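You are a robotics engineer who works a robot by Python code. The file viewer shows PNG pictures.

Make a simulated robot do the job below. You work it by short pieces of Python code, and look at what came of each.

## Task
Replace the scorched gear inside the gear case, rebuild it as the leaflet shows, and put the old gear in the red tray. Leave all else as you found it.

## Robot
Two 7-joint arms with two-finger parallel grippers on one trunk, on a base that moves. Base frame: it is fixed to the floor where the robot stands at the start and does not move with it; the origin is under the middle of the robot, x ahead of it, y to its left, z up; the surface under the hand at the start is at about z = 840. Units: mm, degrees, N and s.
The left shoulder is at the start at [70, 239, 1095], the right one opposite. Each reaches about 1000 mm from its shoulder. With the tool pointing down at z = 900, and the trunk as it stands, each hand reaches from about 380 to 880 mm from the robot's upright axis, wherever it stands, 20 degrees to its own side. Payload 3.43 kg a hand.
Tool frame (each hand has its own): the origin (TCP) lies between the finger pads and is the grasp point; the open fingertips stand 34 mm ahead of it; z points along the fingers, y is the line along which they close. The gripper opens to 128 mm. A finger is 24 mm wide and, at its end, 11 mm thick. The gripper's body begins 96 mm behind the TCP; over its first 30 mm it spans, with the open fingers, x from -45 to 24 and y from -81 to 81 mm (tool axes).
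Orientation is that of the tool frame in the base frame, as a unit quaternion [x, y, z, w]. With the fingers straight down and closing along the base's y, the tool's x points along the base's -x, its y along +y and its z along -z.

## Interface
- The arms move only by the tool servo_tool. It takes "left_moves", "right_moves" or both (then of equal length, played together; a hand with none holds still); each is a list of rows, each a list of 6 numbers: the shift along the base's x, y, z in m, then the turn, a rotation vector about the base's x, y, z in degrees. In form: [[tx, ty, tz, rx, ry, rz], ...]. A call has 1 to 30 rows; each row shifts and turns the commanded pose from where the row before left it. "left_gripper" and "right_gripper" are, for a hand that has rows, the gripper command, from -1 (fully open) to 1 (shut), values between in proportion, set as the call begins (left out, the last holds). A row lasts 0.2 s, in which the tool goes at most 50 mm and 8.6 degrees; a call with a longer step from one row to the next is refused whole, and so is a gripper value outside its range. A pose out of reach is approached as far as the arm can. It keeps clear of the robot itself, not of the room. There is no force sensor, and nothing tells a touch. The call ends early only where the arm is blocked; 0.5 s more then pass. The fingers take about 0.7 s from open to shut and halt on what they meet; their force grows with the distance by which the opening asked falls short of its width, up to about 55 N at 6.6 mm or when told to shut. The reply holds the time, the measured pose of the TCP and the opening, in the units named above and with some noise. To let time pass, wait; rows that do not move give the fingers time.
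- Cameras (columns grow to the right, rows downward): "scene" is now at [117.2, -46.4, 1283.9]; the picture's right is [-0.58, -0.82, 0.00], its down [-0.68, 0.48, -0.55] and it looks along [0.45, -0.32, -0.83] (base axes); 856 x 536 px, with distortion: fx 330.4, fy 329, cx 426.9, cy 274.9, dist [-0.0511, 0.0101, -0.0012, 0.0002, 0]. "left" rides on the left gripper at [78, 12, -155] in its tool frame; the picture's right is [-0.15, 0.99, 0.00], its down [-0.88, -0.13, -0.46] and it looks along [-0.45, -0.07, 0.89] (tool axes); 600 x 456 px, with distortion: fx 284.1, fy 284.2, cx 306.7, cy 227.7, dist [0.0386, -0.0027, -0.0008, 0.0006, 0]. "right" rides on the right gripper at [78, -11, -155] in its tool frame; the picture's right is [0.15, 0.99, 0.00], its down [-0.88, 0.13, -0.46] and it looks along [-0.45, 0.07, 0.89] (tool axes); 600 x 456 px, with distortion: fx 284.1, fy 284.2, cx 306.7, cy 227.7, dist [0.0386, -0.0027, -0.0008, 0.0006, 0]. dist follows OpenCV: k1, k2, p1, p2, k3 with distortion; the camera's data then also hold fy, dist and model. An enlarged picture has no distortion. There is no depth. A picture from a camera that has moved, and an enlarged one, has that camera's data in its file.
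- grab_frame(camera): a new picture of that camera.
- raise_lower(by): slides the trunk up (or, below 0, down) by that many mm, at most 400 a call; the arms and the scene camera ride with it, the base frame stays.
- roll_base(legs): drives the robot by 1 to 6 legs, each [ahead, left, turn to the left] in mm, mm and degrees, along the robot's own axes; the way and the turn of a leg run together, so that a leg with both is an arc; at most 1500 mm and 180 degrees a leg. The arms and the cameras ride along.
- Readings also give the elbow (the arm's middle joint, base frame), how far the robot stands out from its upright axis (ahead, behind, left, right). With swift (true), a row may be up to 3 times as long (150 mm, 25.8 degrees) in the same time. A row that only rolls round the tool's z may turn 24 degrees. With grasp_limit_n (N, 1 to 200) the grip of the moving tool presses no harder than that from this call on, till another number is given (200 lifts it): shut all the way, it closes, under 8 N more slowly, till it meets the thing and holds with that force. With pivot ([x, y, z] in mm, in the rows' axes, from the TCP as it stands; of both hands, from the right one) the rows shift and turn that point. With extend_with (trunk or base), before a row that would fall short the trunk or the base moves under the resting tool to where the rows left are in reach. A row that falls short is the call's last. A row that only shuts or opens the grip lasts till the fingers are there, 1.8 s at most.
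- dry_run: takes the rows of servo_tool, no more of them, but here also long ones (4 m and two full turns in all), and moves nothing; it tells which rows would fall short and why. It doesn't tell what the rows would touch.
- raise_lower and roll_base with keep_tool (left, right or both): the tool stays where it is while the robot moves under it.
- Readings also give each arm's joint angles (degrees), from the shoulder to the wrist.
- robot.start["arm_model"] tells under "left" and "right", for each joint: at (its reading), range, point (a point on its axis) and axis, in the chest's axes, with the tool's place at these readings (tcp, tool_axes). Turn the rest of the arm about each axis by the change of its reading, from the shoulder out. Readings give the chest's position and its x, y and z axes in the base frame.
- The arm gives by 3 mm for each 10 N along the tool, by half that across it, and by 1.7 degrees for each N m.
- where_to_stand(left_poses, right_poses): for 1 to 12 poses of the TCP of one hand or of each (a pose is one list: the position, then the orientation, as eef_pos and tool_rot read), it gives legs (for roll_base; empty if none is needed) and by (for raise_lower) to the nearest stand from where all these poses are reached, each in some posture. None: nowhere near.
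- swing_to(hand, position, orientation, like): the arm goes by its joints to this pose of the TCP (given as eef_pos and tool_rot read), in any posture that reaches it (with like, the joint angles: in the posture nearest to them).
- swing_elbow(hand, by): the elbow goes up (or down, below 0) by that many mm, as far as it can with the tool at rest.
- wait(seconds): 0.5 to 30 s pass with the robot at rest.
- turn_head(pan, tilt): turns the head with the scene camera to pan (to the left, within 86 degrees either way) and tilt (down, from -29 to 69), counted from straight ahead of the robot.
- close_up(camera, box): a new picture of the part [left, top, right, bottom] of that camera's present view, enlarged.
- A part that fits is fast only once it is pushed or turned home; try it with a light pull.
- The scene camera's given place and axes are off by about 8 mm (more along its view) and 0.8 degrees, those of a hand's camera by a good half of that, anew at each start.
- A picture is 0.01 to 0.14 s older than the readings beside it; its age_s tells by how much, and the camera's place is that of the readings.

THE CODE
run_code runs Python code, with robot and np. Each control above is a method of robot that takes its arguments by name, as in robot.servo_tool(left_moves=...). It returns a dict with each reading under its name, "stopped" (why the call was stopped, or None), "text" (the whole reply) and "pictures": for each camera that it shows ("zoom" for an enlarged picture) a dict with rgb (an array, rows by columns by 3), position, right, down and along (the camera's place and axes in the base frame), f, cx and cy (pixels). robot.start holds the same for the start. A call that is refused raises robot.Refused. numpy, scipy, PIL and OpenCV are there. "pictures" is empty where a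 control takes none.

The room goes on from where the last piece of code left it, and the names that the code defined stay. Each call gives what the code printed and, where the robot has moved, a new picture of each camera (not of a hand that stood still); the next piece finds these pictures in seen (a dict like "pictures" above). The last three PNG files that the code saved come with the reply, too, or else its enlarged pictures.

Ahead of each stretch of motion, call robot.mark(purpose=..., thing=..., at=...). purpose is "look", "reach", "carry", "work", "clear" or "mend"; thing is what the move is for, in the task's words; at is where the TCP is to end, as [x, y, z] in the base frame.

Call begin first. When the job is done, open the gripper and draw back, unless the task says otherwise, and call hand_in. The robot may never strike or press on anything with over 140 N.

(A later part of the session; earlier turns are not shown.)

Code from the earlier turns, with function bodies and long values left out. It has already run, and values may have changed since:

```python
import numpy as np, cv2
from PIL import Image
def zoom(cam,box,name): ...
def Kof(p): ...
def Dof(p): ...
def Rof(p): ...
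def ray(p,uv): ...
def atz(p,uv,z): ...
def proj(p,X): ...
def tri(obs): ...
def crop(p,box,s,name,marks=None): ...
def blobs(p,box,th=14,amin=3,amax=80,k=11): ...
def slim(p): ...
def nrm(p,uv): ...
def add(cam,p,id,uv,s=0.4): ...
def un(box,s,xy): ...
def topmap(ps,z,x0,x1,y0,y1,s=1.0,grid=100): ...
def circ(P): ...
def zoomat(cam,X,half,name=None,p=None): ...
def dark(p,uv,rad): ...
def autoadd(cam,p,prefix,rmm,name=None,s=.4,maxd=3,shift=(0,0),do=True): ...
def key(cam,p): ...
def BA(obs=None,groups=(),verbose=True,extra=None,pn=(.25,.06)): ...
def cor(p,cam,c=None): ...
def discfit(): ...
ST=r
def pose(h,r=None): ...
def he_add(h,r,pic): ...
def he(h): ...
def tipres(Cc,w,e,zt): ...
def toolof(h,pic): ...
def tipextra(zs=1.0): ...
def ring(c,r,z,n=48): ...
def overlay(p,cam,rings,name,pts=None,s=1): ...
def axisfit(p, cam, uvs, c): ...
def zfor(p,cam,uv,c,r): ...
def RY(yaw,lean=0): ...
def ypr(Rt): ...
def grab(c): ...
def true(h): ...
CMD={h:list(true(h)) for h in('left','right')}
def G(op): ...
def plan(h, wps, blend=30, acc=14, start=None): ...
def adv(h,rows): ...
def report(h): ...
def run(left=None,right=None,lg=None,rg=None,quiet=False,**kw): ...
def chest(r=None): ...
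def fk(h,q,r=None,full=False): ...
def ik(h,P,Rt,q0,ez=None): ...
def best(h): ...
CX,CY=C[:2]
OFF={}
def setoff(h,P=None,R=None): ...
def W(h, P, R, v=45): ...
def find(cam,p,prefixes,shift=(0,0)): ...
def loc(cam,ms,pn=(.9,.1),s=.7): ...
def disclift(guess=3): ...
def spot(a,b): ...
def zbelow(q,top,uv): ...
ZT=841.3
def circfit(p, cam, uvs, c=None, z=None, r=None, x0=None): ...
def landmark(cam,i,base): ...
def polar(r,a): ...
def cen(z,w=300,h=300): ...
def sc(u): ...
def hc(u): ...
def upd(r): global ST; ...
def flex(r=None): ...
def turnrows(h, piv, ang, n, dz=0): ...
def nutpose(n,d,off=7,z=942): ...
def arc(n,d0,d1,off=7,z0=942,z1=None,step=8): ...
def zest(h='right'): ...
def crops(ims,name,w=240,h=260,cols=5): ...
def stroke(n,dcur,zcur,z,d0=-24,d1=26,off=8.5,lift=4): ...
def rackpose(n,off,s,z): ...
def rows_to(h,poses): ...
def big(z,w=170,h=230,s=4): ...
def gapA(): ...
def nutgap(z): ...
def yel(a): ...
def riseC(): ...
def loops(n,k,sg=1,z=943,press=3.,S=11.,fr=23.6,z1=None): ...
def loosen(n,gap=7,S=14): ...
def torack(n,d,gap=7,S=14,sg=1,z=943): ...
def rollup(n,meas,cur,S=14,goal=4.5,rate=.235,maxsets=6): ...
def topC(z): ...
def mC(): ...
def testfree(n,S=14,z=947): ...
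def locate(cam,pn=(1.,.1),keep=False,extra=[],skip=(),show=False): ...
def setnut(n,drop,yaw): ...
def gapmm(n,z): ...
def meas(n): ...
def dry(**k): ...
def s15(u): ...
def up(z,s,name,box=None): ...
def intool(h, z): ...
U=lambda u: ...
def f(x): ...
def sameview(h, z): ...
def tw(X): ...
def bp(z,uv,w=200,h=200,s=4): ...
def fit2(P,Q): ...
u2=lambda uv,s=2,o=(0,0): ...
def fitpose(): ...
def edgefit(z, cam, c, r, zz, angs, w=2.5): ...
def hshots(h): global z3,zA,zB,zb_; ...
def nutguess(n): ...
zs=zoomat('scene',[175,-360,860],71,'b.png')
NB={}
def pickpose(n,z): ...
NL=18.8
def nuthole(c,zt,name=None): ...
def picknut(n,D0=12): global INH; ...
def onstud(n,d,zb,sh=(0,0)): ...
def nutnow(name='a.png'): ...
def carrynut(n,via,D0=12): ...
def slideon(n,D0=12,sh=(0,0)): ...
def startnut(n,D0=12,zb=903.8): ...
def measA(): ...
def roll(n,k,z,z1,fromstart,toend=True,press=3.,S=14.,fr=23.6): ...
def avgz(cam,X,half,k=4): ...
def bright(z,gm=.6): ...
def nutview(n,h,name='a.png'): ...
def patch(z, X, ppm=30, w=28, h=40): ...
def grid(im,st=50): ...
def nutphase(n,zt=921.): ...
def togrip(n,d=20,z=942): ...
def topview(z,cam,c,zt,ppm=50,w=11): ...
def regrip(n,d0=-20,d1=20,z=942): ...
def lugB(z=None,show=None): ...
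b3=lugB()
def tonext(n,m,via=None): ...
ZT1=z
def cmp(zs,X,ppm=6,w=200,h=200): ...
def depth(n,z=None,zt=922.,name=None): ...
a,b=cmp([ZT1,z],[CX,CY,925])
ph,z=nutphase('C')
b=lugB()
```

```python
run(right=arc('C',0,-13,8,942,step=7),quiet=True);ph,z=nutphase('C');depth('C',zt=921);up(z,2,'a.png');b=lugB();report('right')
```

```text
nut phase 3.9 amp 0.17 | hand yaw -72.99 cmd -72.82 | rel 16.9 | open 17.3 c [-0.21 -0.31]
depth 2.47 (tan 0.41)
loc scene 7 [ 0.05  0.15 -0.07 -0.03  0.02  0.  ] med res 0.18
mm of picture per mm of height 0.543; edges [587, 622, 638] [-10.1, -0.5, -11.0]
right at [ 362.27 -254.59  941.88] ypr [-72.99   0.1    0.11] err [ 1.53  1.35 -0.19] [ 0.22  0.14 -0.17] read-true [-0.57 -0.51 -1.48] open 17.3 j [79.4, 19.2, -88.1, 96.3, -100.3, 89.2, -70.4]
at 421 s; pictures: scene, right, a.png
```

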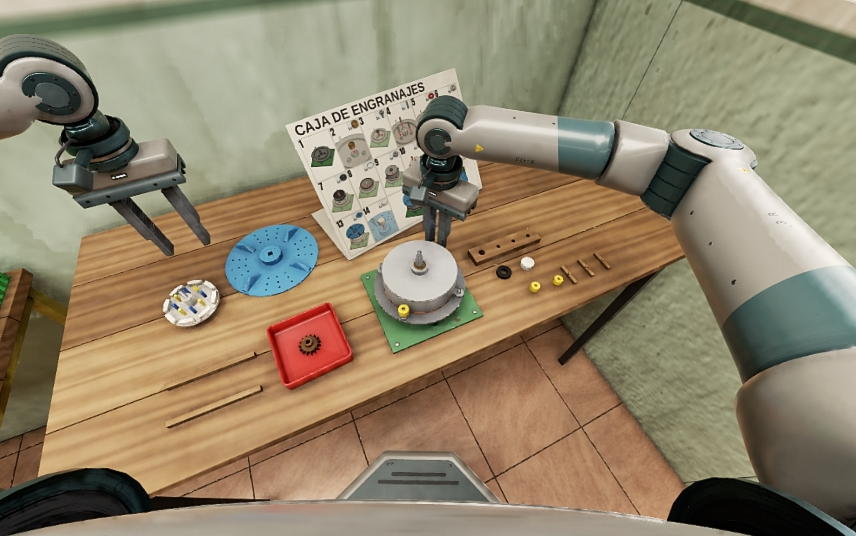

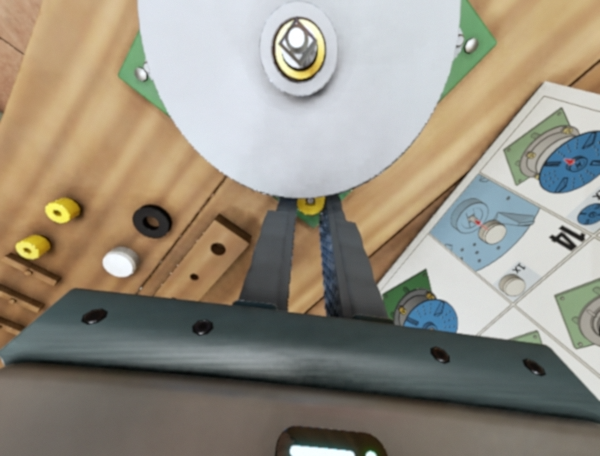

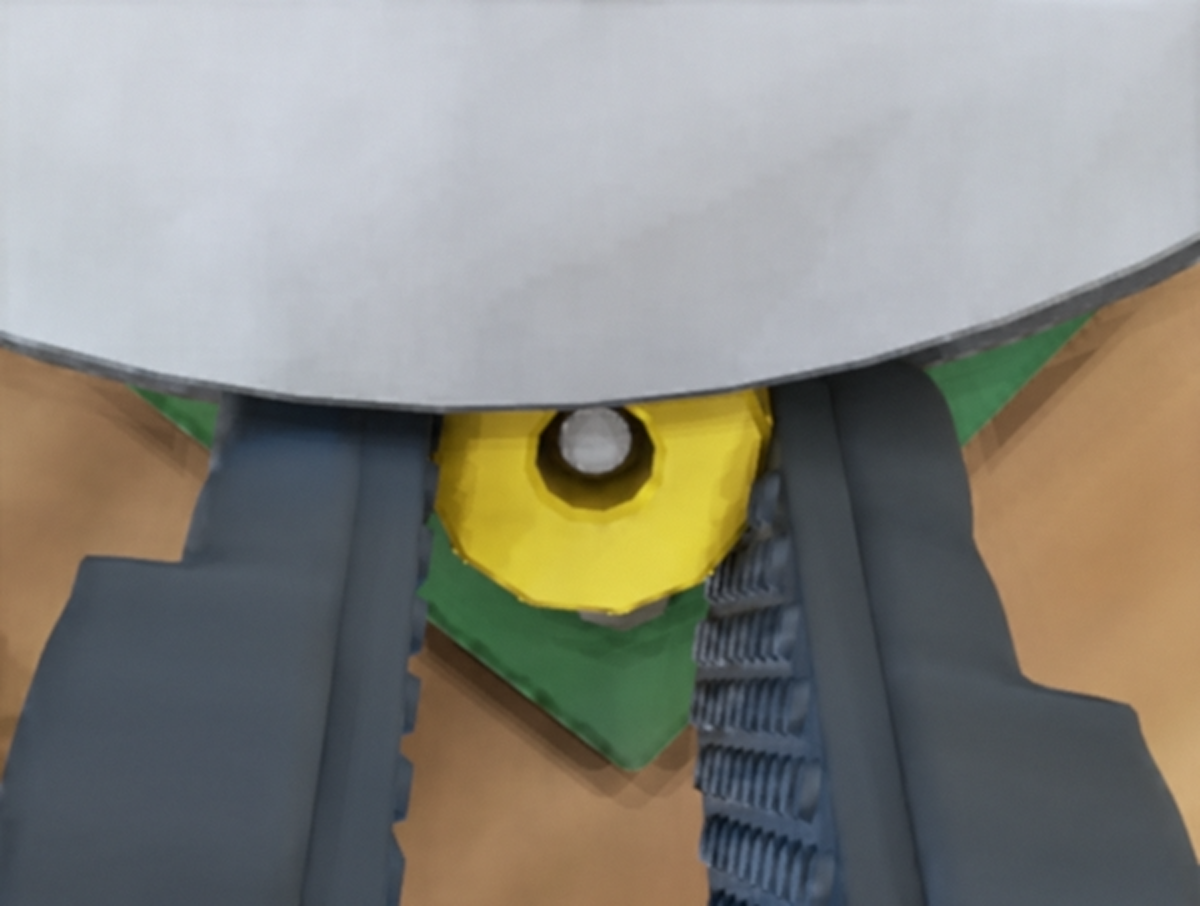

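```python
def pull(n,mm=3.):
    d0=depth(n,zt=921);z0=zest();robot.mark(purpose="work",thing="yellow nut",at=true('right')[0])
    run(right=[[0,0,mm/2000,0,0,0]]*2,quiet=True);d1=depth(n,zt=921);print('pull: hand rose %.2f of %.1f, nut rose %.2f'%(zest()-z0,mm,d1-d0));return d1-d0
if pull('C')<.4:
    print(pickpose('B',903)[0])
    tonext('C','B')
```

```text
depth 2.48 (tan 0.41)
depth 2.43 (tan 0.41)
pull: hand rose -0.43 of 3.0, nut rose -0.05
[np.float64(167.66151898671055), np.float64(-381.93603832510536), 903]
every row is in reach
t 426.0 chest z 1263.4
right at [ 166.83 -381.71  901.54] ypr [-149.95    0.14    0.14] err [ 0.47  1.63 -1.86] [0.05 0.06 0.05] read-true [ 1.17 -1.19  1.66] open 27.4 j [72.2, 49.8, -86.6, 116.2, -105.2, 85.7, -3.8]
loc right 3 [ 0.72  0.47 -1.28 -0.01  0.05  0.02] med res 0.19
  tool [ 167.48 -382.3   902.91] [-149.95    0.14    0.19] off [ 1.12  1.04 -0.49] [0.   0.04 0.05] ['hole1', 'hole2', 'hole3']
hole [ 174.01 -378.93] r 3.25 res 0.01
nut moved [ 0.72 -0.24]
at 426 s; pictures: scene, right, a.png
```

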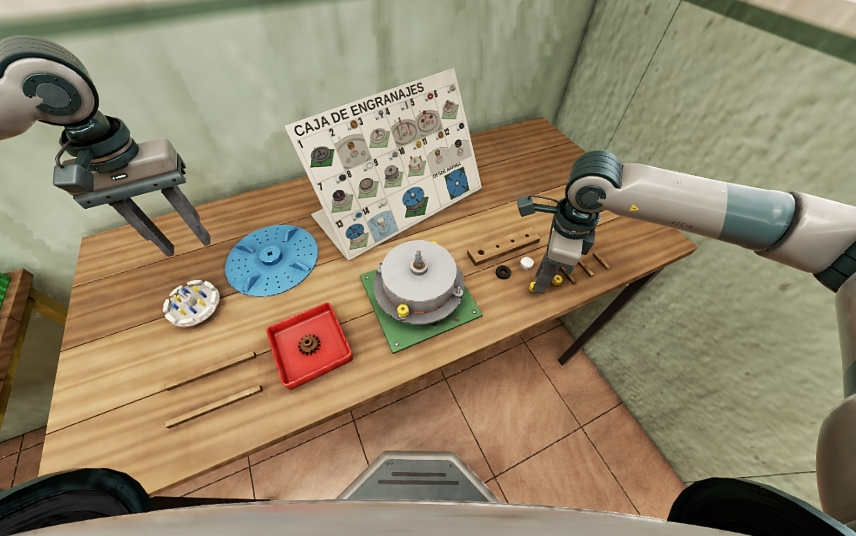

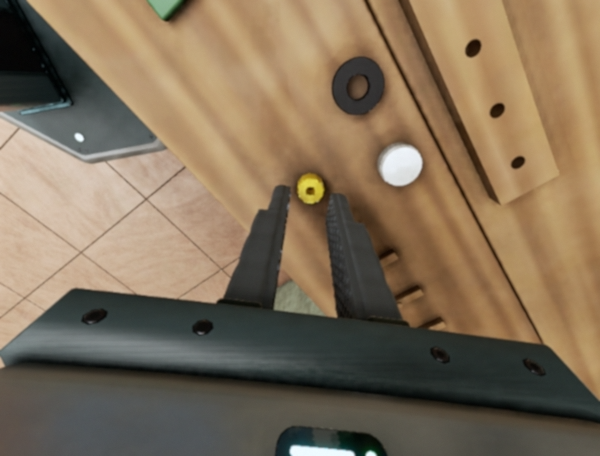

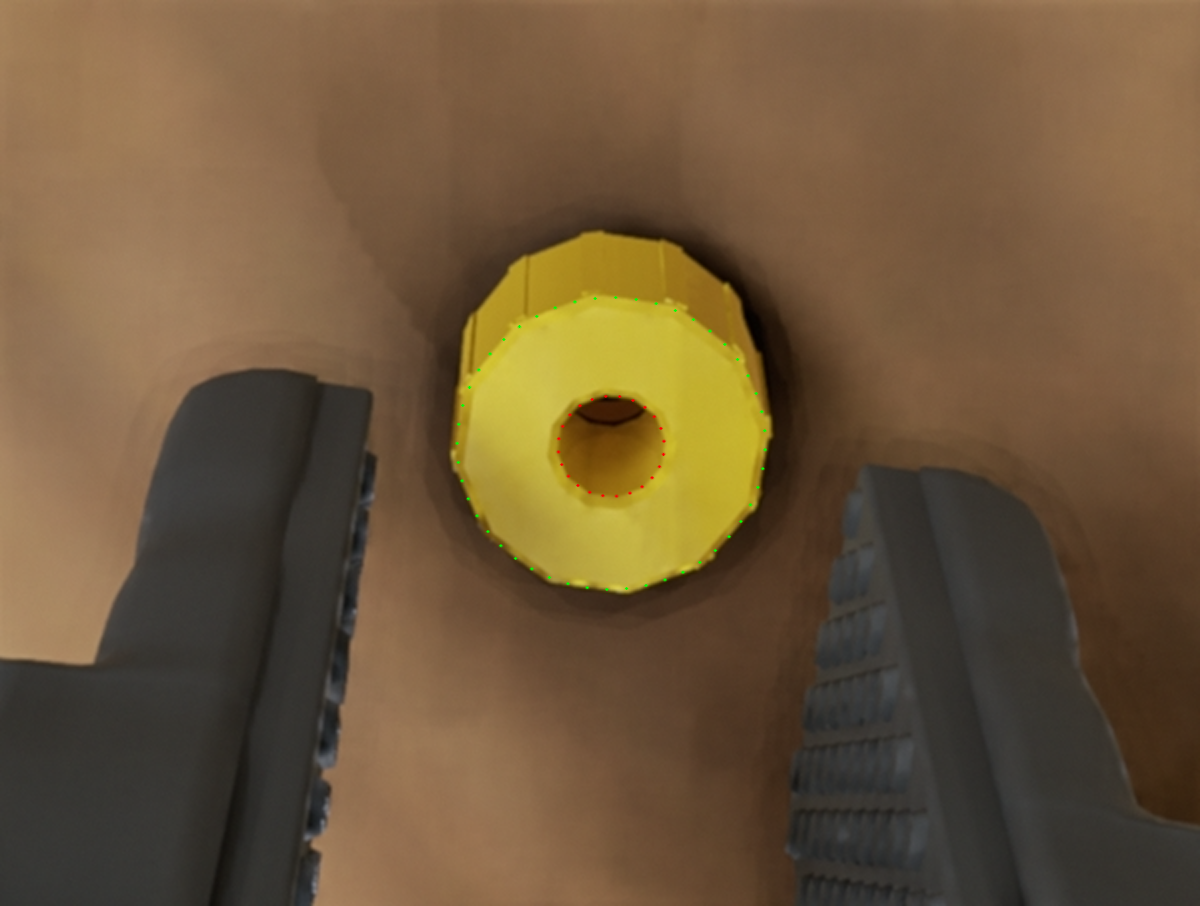

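```python
setoff('right')
a=picknut('B');Image.fromarray(a).save('c.png')
p0=CMD['right'][0].copy()
if abs(INH[0]-6.5)<2 and ST['right_opening']>15: B_=carrynut('B',[(p0+[4,10,112],None)])
```

```text
off right [ 1.12  1.04 -0.49] [0.   0.04 0.05]
t 427.8 chest z 1263.4
right at [ 167.85 -381.61  880.95] ypr [-149.91    0.06    0.12] err [ 0.58  1.59 -0.54] [-0.08 -0.07  0.14] read-true [ 0.65 -0.89  0.35] open 17.7 j [70.2, 49.2, -87.4, 114.9, -107.3, 84.1, -4.2]
hole [ 173.9  -377.87] r 3.26 res 0.03
in hand [ 7.1  -0.25 20.85]
every row is in reach
t 430.7 chest z 1262.8
right at [ 242.7  -222.78  961.62] ypr [-138.35    0.08    0.17] err [ 1.02  0.08 -0.53] [-0.02 -0.02 -0.35] read-true [-0.5   0.38  0.38] open 17.5 j [77.4, 28.8, -85.7, 121.6, -100.8, 94.1, 9.9]
loc right 4 [-0.08 -0.03 -0.3  -0.02  0.02 -0.02] med res 0.21
  tool [ 242.75 -222.7   961.91] [-138.32    0.06    0.18] off [ 1.08  0.16 -0.25] [-0.04 -0.02 -0.32] ['hole0', 'hole1', 'hole2', 'hole3']
hole [ 247.97 -217.82] r 3.25 res 0.01
in hand [ 7.11 -0.24 20.85] bottom [ 248.03 -217.86  922.26]
off stud [-0.15 -1.13]
loc scene 5 [ 0.05  0.19 -0.07 -0.03  0.01 -0.  ] med res 0.25
at 431 s; pictures: scene, right, c.png, a.png, b.png
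```

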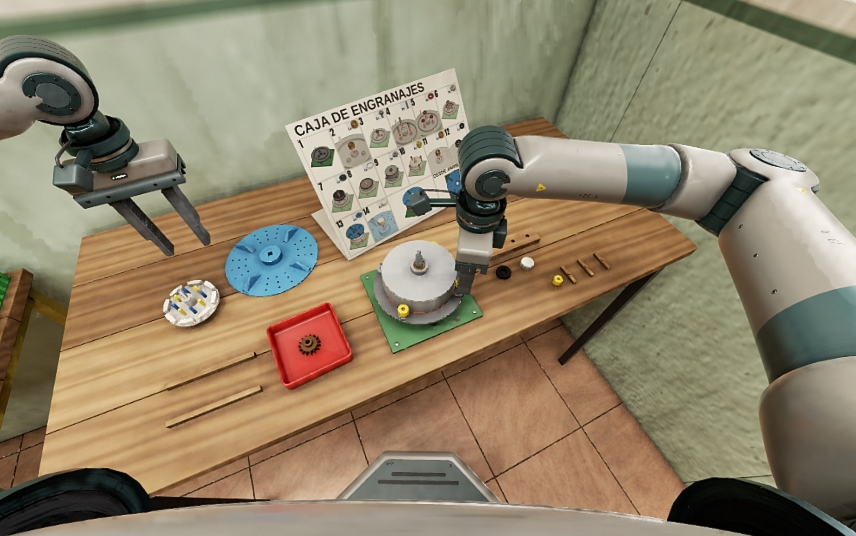

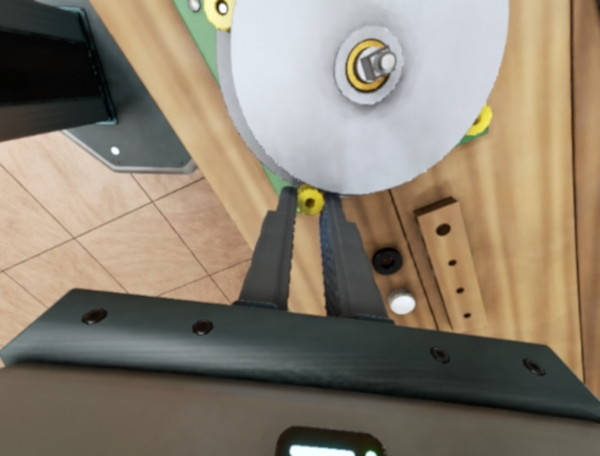

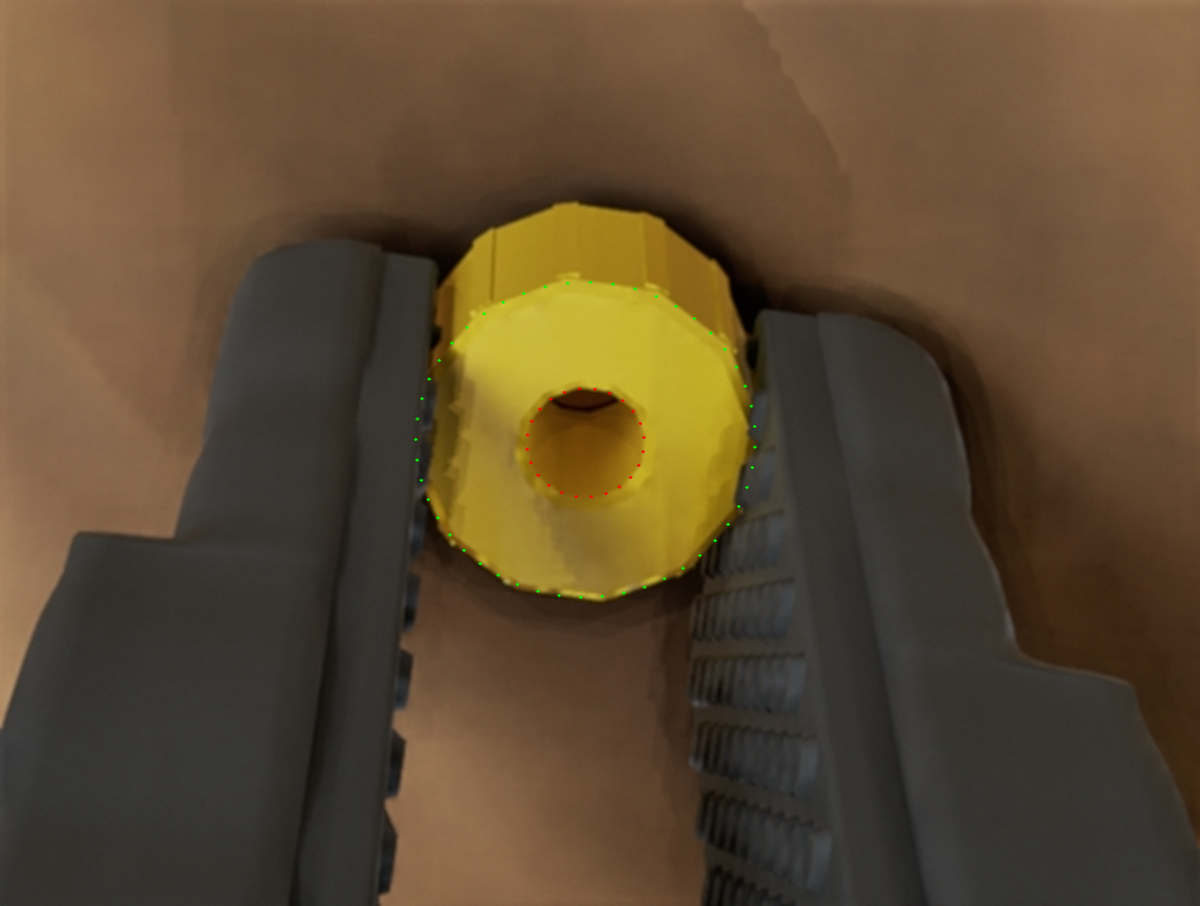

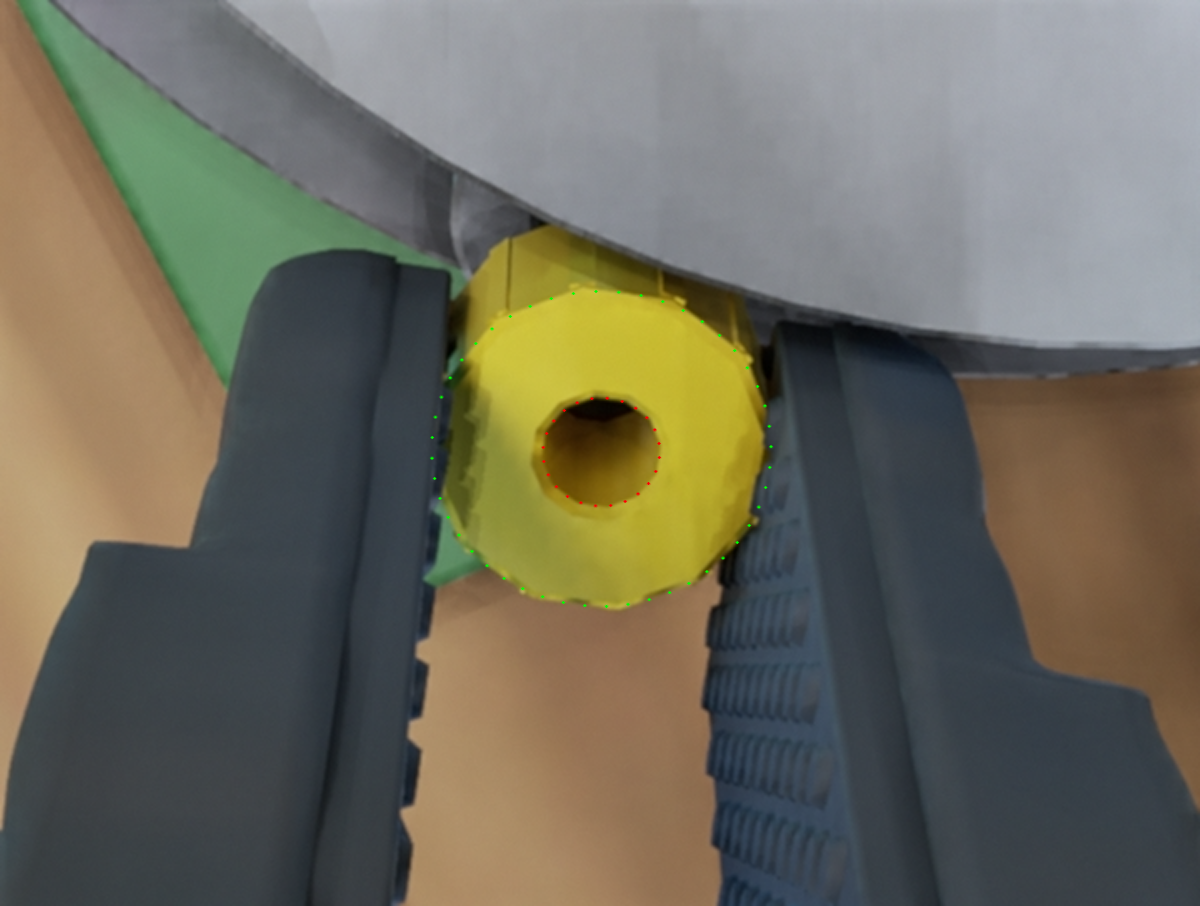

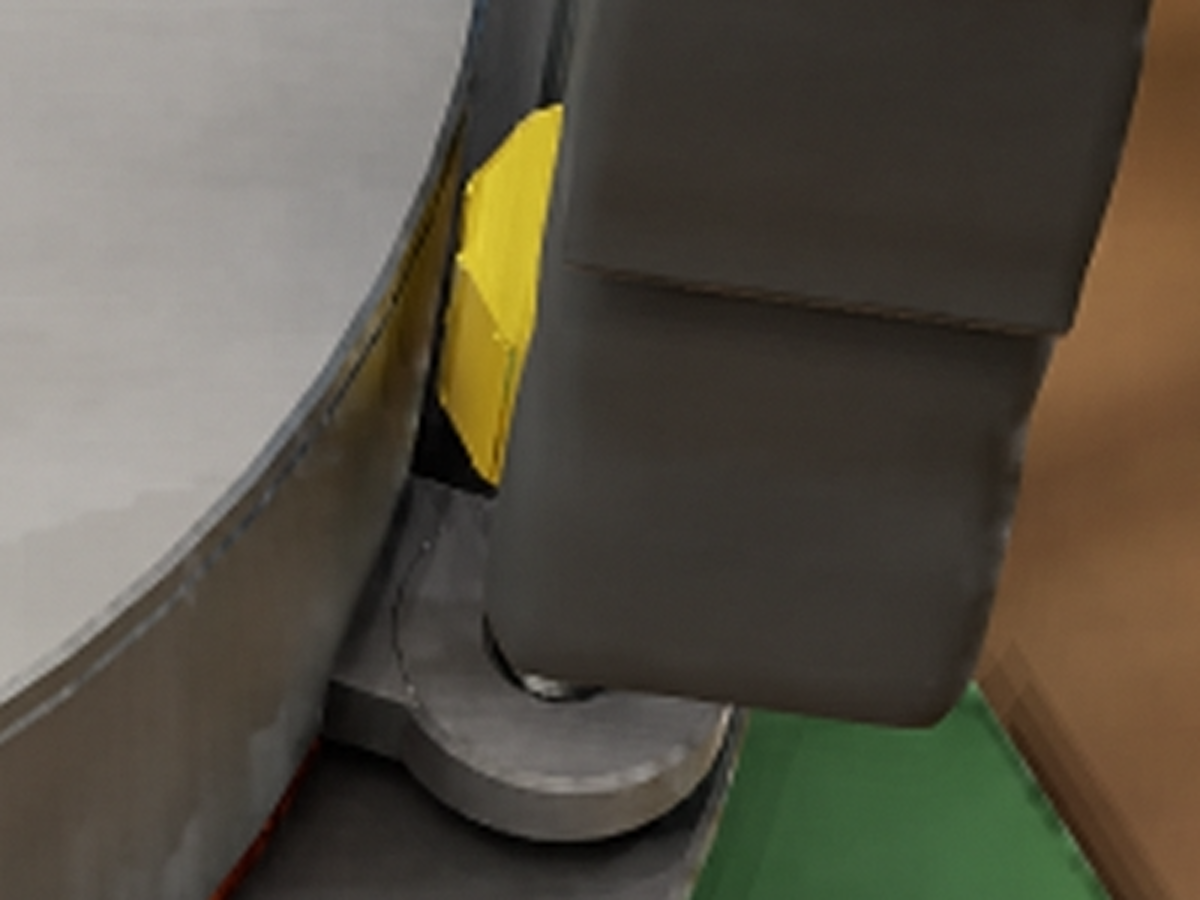

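```python
B_=slideon('B',sh=(0,-.15))
if B_[2]<915:
    B_=startnut('B',zb=904.3);depth('B',zt=B_[2]+NL)
```

```text
off right [ 1.08  0.16 -0.25] [-0.04 -0.02 -0.32]
loc right 4 [-0.16  0.19 -0.04 -0.02  0.01 -0.02] med res 0.09
  tool [ 242.86 -221.09  954.54] [-137.83   -0.      0.06] off [0.86 0.89 0.64] [-0.09 -0.06 -0.16] ['hole0', 'hole1', 'hole2', 'hole3']
hole [ 247.98 -216.16] r 3.26 res 0.02
in hand [ 7.1  -0.25 20.85] bottom [ 247.99 -216.17  914.88]
off stud [-0.19  0.56] z 914.881901532958
loc right 4 [-0.17 -0.21  0.55  0.02 -0.01 -0.05] med res 0.26
  tool [ 241.92 -218.31  948.07] [-161.64    0.12    0.08] off [1.48 1.01 3.87] [-0.08 -0.16  0.03] ['hole0', 'hole1', 'hole2', 'hole3']
hole [ 248.24 -216.  ] r 3.65 res 0.09
in hand [ 6.69 -0.24 20.85] bottom [ 248.29 -216.01  908.43]
off stud [0.11 0.72] top 927.2289633198678
depth 8.87 (tan 0.42)
at 434 s; pictures: scene, right, a.png
```

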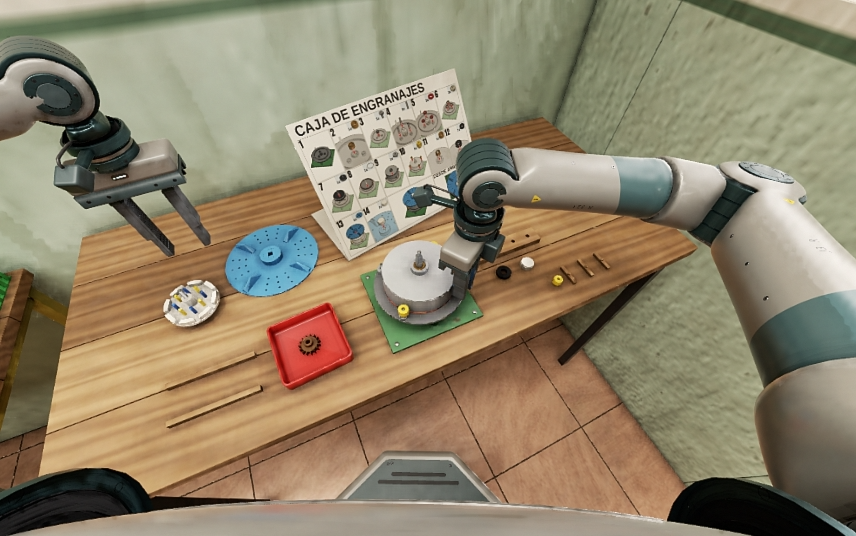

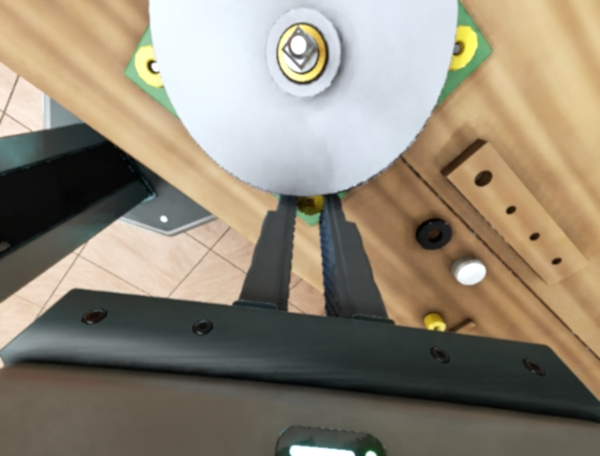

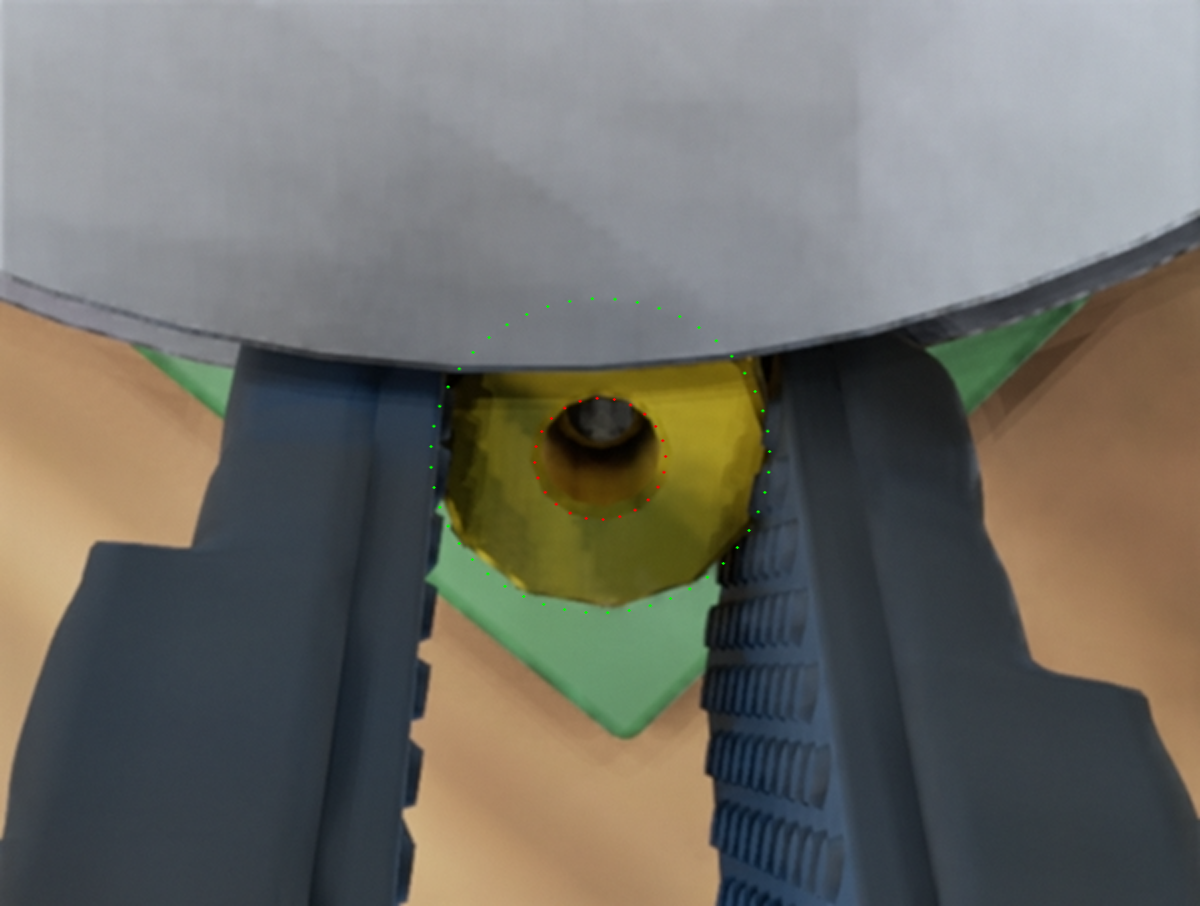

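```python
OFF['right']=(np.array([1.,.7,.1]),OFF['right'][1])
torack('B',-12,sg=-1,z=945.5);locate('right');d0=depth('B',zt=925)
run(right=roll('B',5,945.5,944,True),quiet=True);d1=depth('B',zt=923,name='a.png');print(ST['time'],ST['stopped'])
if d0-d1>1 and d1>3.6:
    k=int((d1-2.5)/((d0-d1)/5));k=min(k,5);print(k)
    run(right=roll('B',k,943.8,942.2,False),quiet=True);d2=depth('B',zt=921.3,name='a.png');nutphase('B')
```

```text
t 435.6 chest z 1263.3
right at [ 233.86 -241.08  945.47] ypr [-149.99   -0.22   -0.15] err [0.06 0.21 0.07] [-0.03  0.25 -0.32] read-true [ 1.24 -0.32 -1.77] open 6.7 j [75.5, 31.4, -86.0, 121.0, -102.5, 93.3, 18.4]
loc right 4 [-0.05 -0.14 -0.08 -0.    0.01 -0.02] med res 0.11
  tool [ 233.99 -240.97  945.48] [-149.97   -0.22   -0.14] off [0.18 0.32 0.08] [-0.03  0.24 -0.29] ['hole0', 'hole1', 'hole2', 'hole3']
depth 6.39 (tan 0.32)
depth 5.29 (tan 0.35)
tan 0.353; 441.7 None
5
depth 3.83 (tan 0.35)
tan 0.353;   nut phase 0.3 amp 0.15 | hand yaw -149.97 cmd -149.68 | rel 0.3 | open 6.7 c [ 0.11 -0.89]
at 448 s; pictures: scene, right, a.png
```

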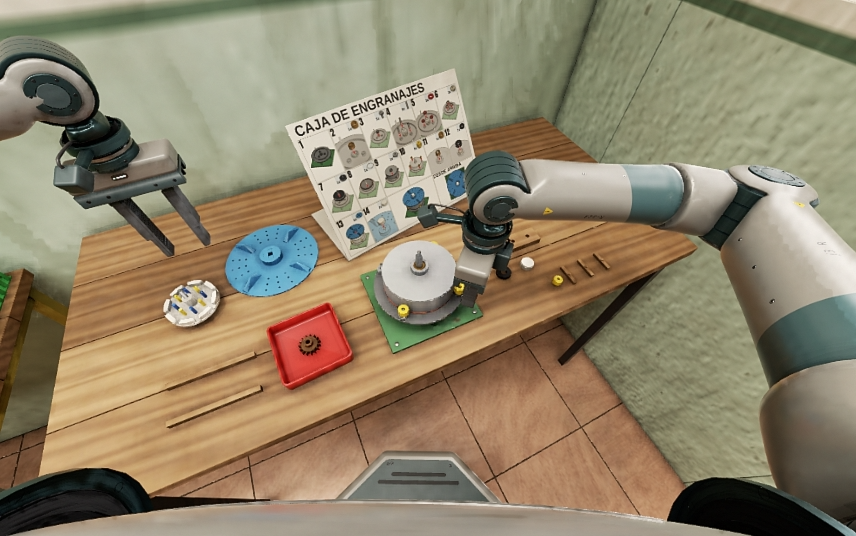

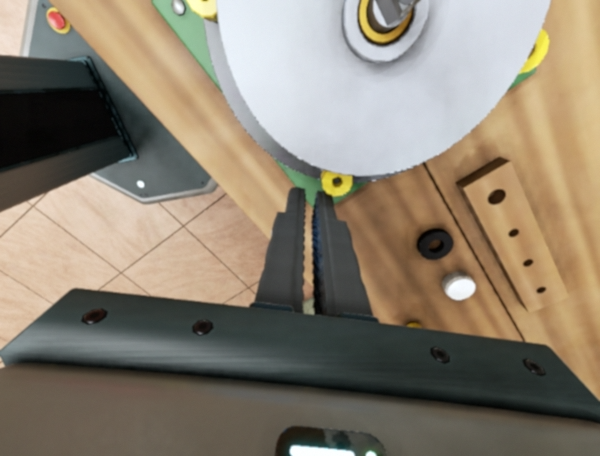

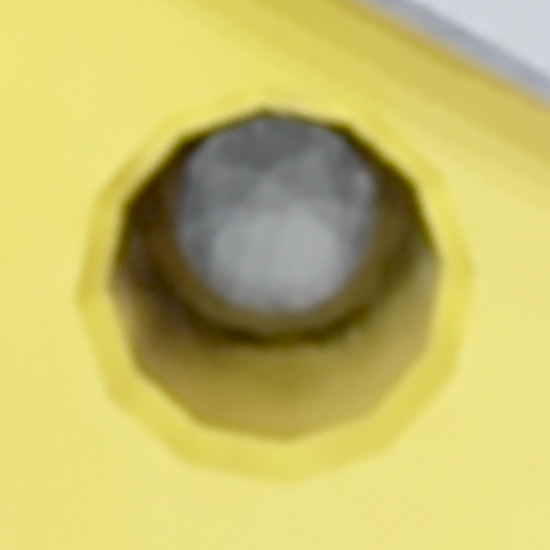

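```python
OFF['right']=(np.array([.2,.3,.1]),OFF['right'][1])
run(right=roll('B',4,943,942,False),quiet=True);d2=depth('B',zt=921,name='a.png');nutphase('B')
if d2>2.7:
    run(right=roll('B',1,942,942,False),quiet=True);d2=depth('B',zt=921,name='a.png');nutphase('B')
```

```text
depth 2.68 (tan 0.35)
tan 0.354;   nut phase 12.8 amp 0.16 | hand yaw -150.02 cmd -149.68 | rel 12.9 | open 6.7 c [ 0.05 -0.58]
at 454 s; pictures: scene, a.png
```

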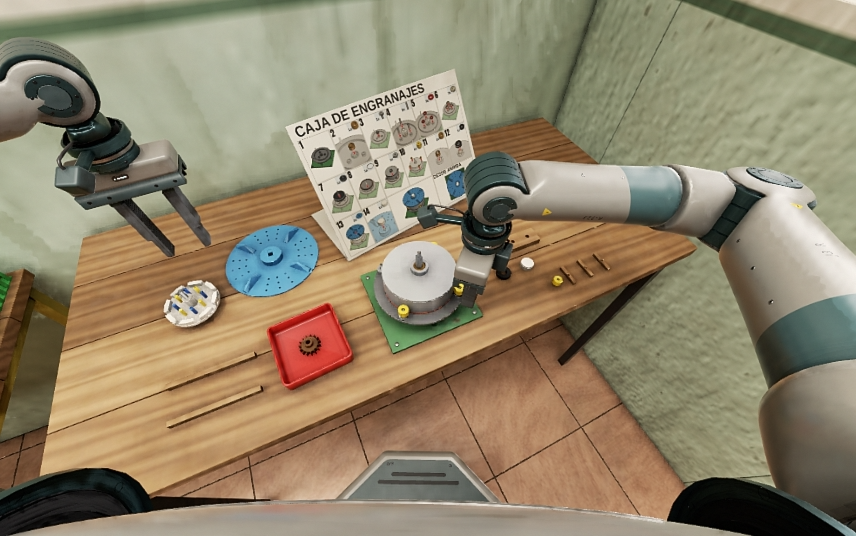

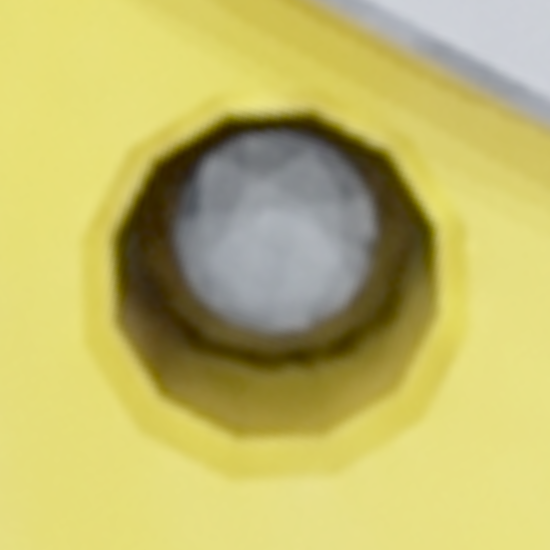

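```python
run(right=roll('B',1,942,942,False),quiet=True);d2=depth('B',zt=921,name='a.png');nutphase('B')
def tighten(n,first=True,maxstrokes=3):
    # clockwise strokes until the nut stands while the pads slip
    for s in range(maxstrokes):
        if s==0:
            robot.mark(purpose="work",thing="yellow nut",at=nutpose(n,-20,8,942)[0])
            run(right=rows_to('right',[nutpose(n,20,8,942)]),rg=0,quiet=True)
        else: regrip(n)
        ph=nutphase(n)[0];depth(n,zt=921)
        for d0,d1 in[(20,0),(0,-20)]:
            run(right=arc(n,d0,d1,8,942,step=7),quiet=True);p2,z=nutphase(n);depth(n,zt=921);t=(ph-p2+4)%30-4;ph=p2;print('  turned %.1f of 20'%t)
            if t<7 or ST['stopped']: up(z,2,'b.png');return d1
    up(z,2,'b.png')
togrip('B');locate('right');setoff('right');dB=tighten('B',maxstrokes=2)
```

```text
depth 2.47 (tan 0.36)
tan 0.36;   nut phase 24.6 amp 0.14 | hand yaw -149.95 cmd -149.68 | rel 24.5 | open 6.7 c [-0.04 -0.39]
loc right 3 [-0.45  0.45  0.1  -0.03 -0.02  0.01] med res 0.1
  tool [ 243.05 -222.35  942.3 ] [-129.84   -0.12    0.07] off [0.21 0.8  0.4 ] [-0.19  0.   -0.17] ['hole0', 'hole1', 'hole2']
off right [0.21 0.8  0.4 ] [-0.19  0.   -0.17]
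  nut phase 23.8 amp 0.16 | hand yaw -129.84 cmd -129.83 | rel 3.6 | open 17.3 c [ 0.26 -0.08]
depth 2.48 (tan 0.42)
  nut phase 6.4 amp 0.14 | hand yaw -149.37 cmd -149.83 | rel 5.8 | open 17.0 c [0.2  0.86]
depth 2.46 (tan 0.41)
  turned 17.3 of 20
  nut phase 19.4 amp 0.13 | hand yaw -169.34 cmd -169.83 | rel 8.7 | open 17.0 c [-0.59 -0.84]
depth 2.86 (tan 0.42)
  turned 17.0 of 20
  nut phase 19.4 amp 0.12 | hand yaw -129.73 cmd -129.83 | rel 29.2 | open 17.6 c [-0.43  0.57]
depth 2.45 (tan 0.41)
  nut phase 5.5 amp 0.13 | hand yaw -149.12 cmd -149.83 | rel 4.6 | open 18.1 c [0.31 0.33]
depth 2.42 (tan 0.41)
  turned 13.9 of 20
  nut phase 6.4 amp 0.15 | hand yaw -169.80 cmd -169.83 | rel 26.2 | open 18.1 c [ 0.08 -0.27]
depth 2.52 (tan 0.42)
  turned -0.9 of 20
at 464 s; pictures: scene, right, a.png, b.png
```

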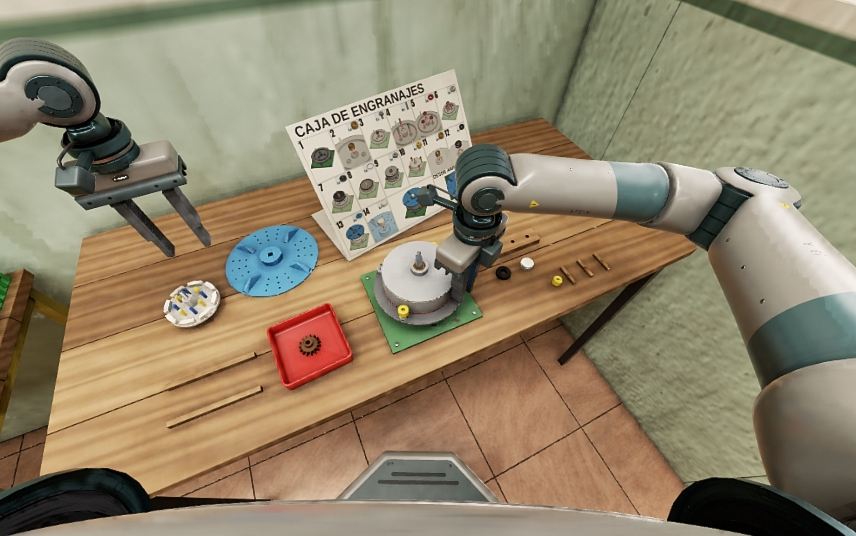

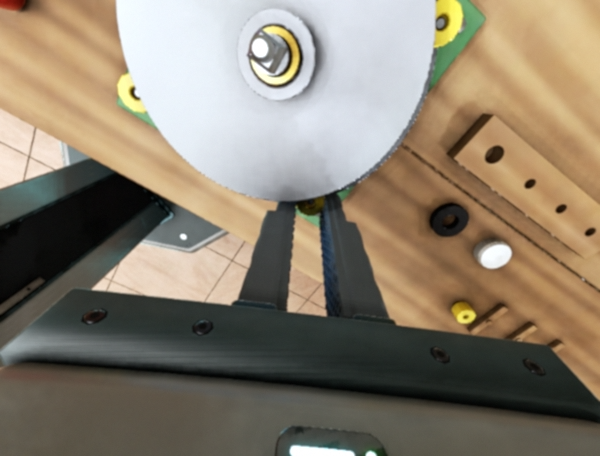

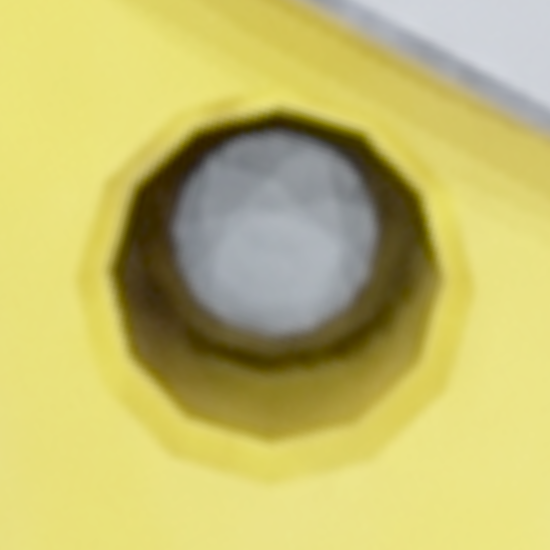

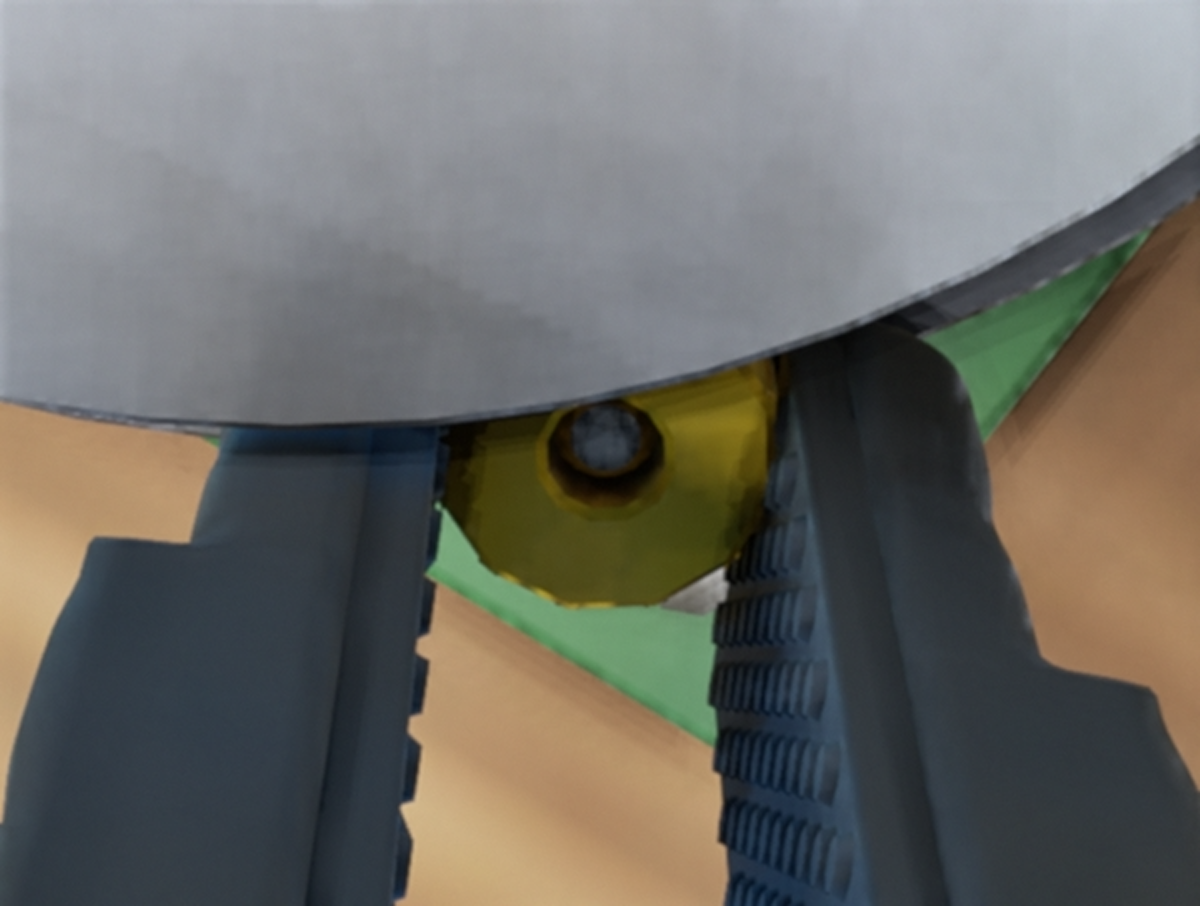

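```python
e=[atz(cor(zs,'scene'),u2(p),ZT+7)[:2] for p in[(1225,262),(1385,458)]];u=(e[1]-e[0])/np.linalg.norm(e[1]-e[0]);v=NB['D']-e[0]
print(e,'nut to rest',abs(u[0]*v[1]-u[1]*v[0]),'along',v@u,np.degrees(np.arctan2(u[1],u[0])))
P,R=pickpose('D',881)
cs=[np.array(P)+R.apply([x,y,0]) for x in(-12,12) for y in(14,25,-14,-25)];print([round(float(u[0]*(c[1]-e[0][1])-u[1]*(c[0]-e[0][0])),1) for c in cs],u[0]*v[1]-u[1]*v[0])
if pull('B')<.4: tonext('B','D')
```

```text
[array([ 172.11, -473.6 ]), array([ 125.03, -459.52])] nut to rest 33.93622921876676 along 31.094631731516504 163.35619635727892
[-20.3, -12.8, -39.5, -47.1, -37.8, -30.2, -57.0, -64.5] -33.93622921876676
depth 2.38 (tan 0.42)
depth 2.73 (tan 0.41)
pull: hand rose -0.13 of 3.0, nut rose 0.35
every row is in reach
t 469.6 chest z 1263.4
right at [ 156.38 -428.94  904.31] ypr [-150.32    0.15    0.03] err [0.01 1.39 0.91] [ 0.15  0.11 -0.32] read-true [ 1.12 -1.06 -2.61] open 26.8 j [70.5, 52.8, -83.4, 111.1, -104.3, 85.6, -11.9]
loc right 2 [ 0.29 -0.5   0.16  0.02  0.   -0.01] med res 0.35
  tool [ 156.9  -428.92  903.92] [-150.32    0.16    0.03] off [0.53 1.41 0.52] [ 0.16  0.1  -0.32] ['hole2', 'hole3']
hole [ 151.7  -432.51] r 3.28 res 0.03
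nut moved [-0.34 -0.34]
at 470 s; pictures: scene, right, a.png
```

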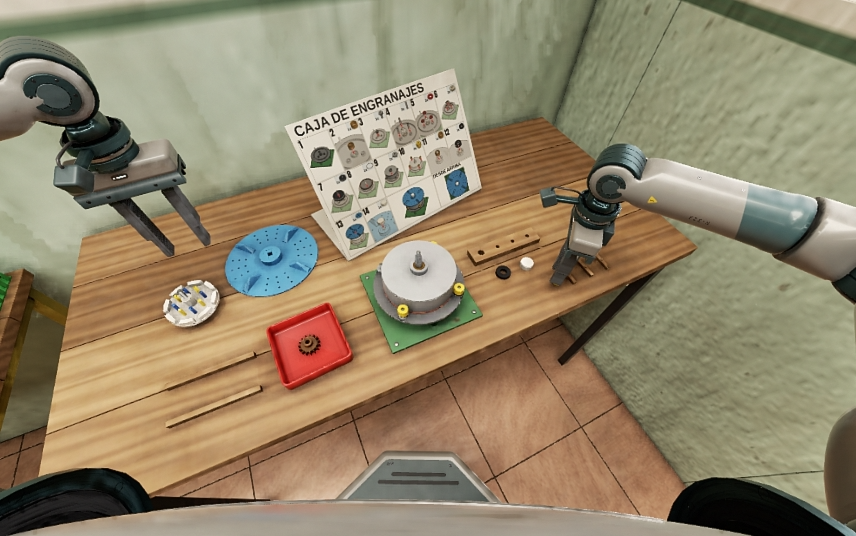

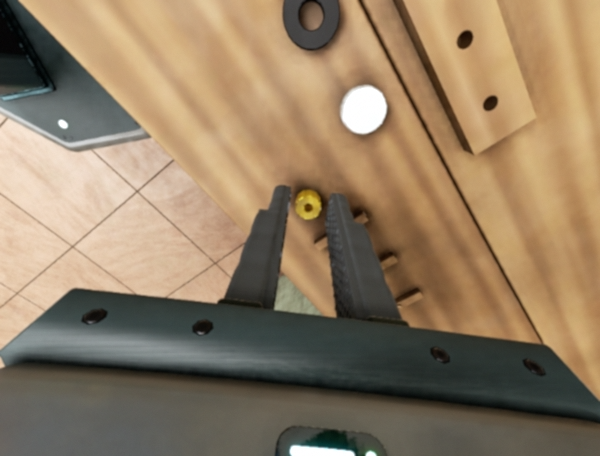

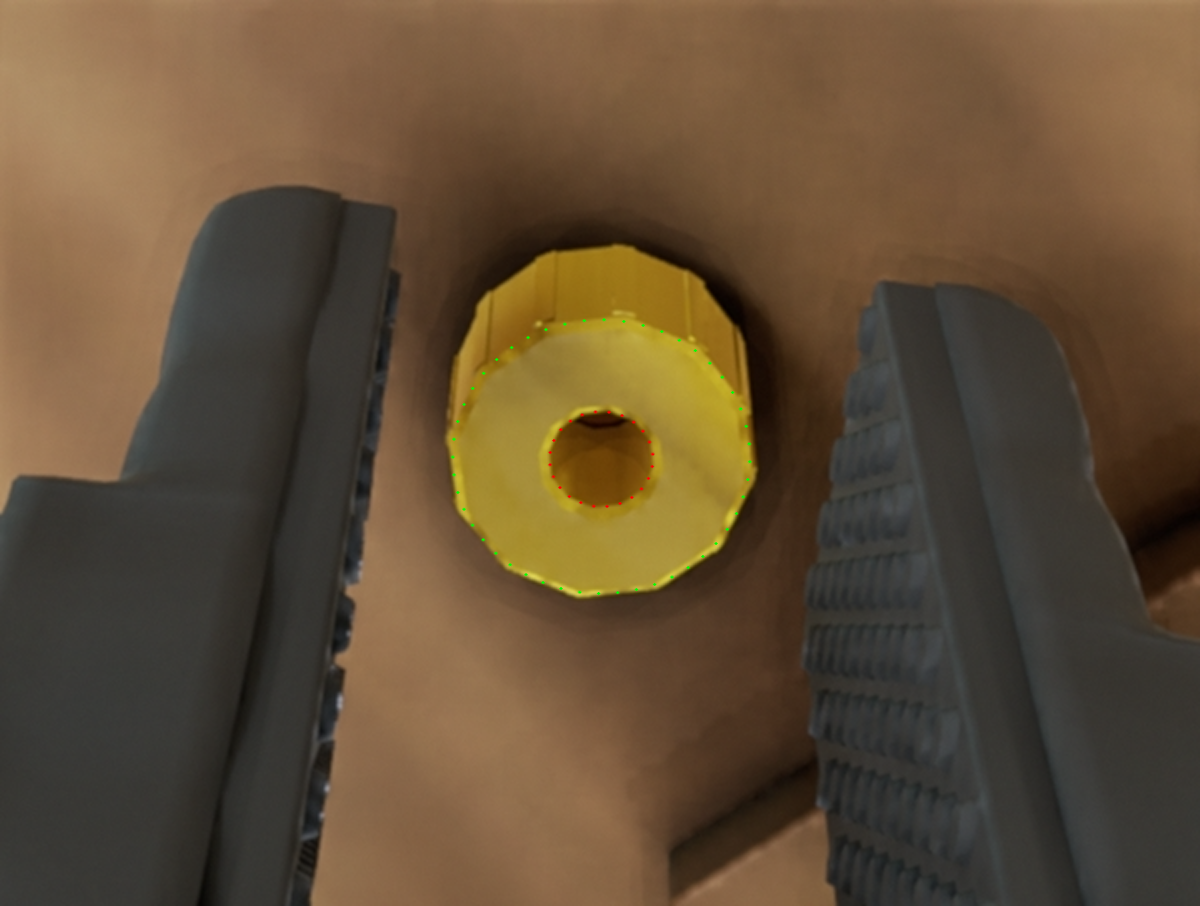

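```python
setoff('right')
a=picknut('D');Image.fromarray(a).save('c.png')
p0=CMD['right'][0].copy()
if abs(INH[0]+6.5)<2 and ST['right_opening']>15: B_=carrynut('D',[(p0+[10,10,110],None),W('right',[310,-268,1040],RY(-144))])
```

```text
off right [0.53 1.41 0.52] [ 0.16  0.1  -0.32]
t 471.6 chest z 1263.4
right at [ 157.46 -430.64  880.5 ] ypr [-149.84    0.07   -0.02] err [0.66 0.04 0.01] [ 0.21  0.04 -0.16] read-true [-0.66  1.64 -0.6 ] open 17.5 j [68.5, 52.3, -84.2, 109.8, -106.2, 83.8, -12.8]
hole [ 151.8  -433.73] r 3.27 res 0.03
in hand [-6.47 -0.17 20.39]
every row is in reach
t 476.1 chest z 1262.4
right at [ 393.49 -131.08  960.84] ypr [-138.36    0.29    0.16] err [-0.31  0.77 -0.85] [ 0.13 -0.17 -0.36] read-true [ 1.01  0.38 -0.44] open 17.5 j [79.1, 5.8, -86.3, 95.6, -100.8, 93.2, 7.0]
loc right 3 [ 0.66 -0.24 -0.89  0.01  0.04 -0.06] med res 0.27
  tool [ 394.5  -131.07  961.51] [-138.29    0.3     0.16] off [ 0.7   0.78 -0.18] [ 0.13 -0.19 -0.29] ['boltA', 'boltC', 'boltD']
hole [ 389.68 -135.23] r 3.28 res 0.03
in hand [-6.47 -0.17 20.39] bottom [ 389.79 -135.2   922.29]
off stud [-0.49 -0.35]
loc scene 7 [ 0.07  0.17 -0.08 -0.03  0.02 -0.  ] med res 0.25
at 476 s; pictures: scene, right, c.png, a.png, b.png
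```

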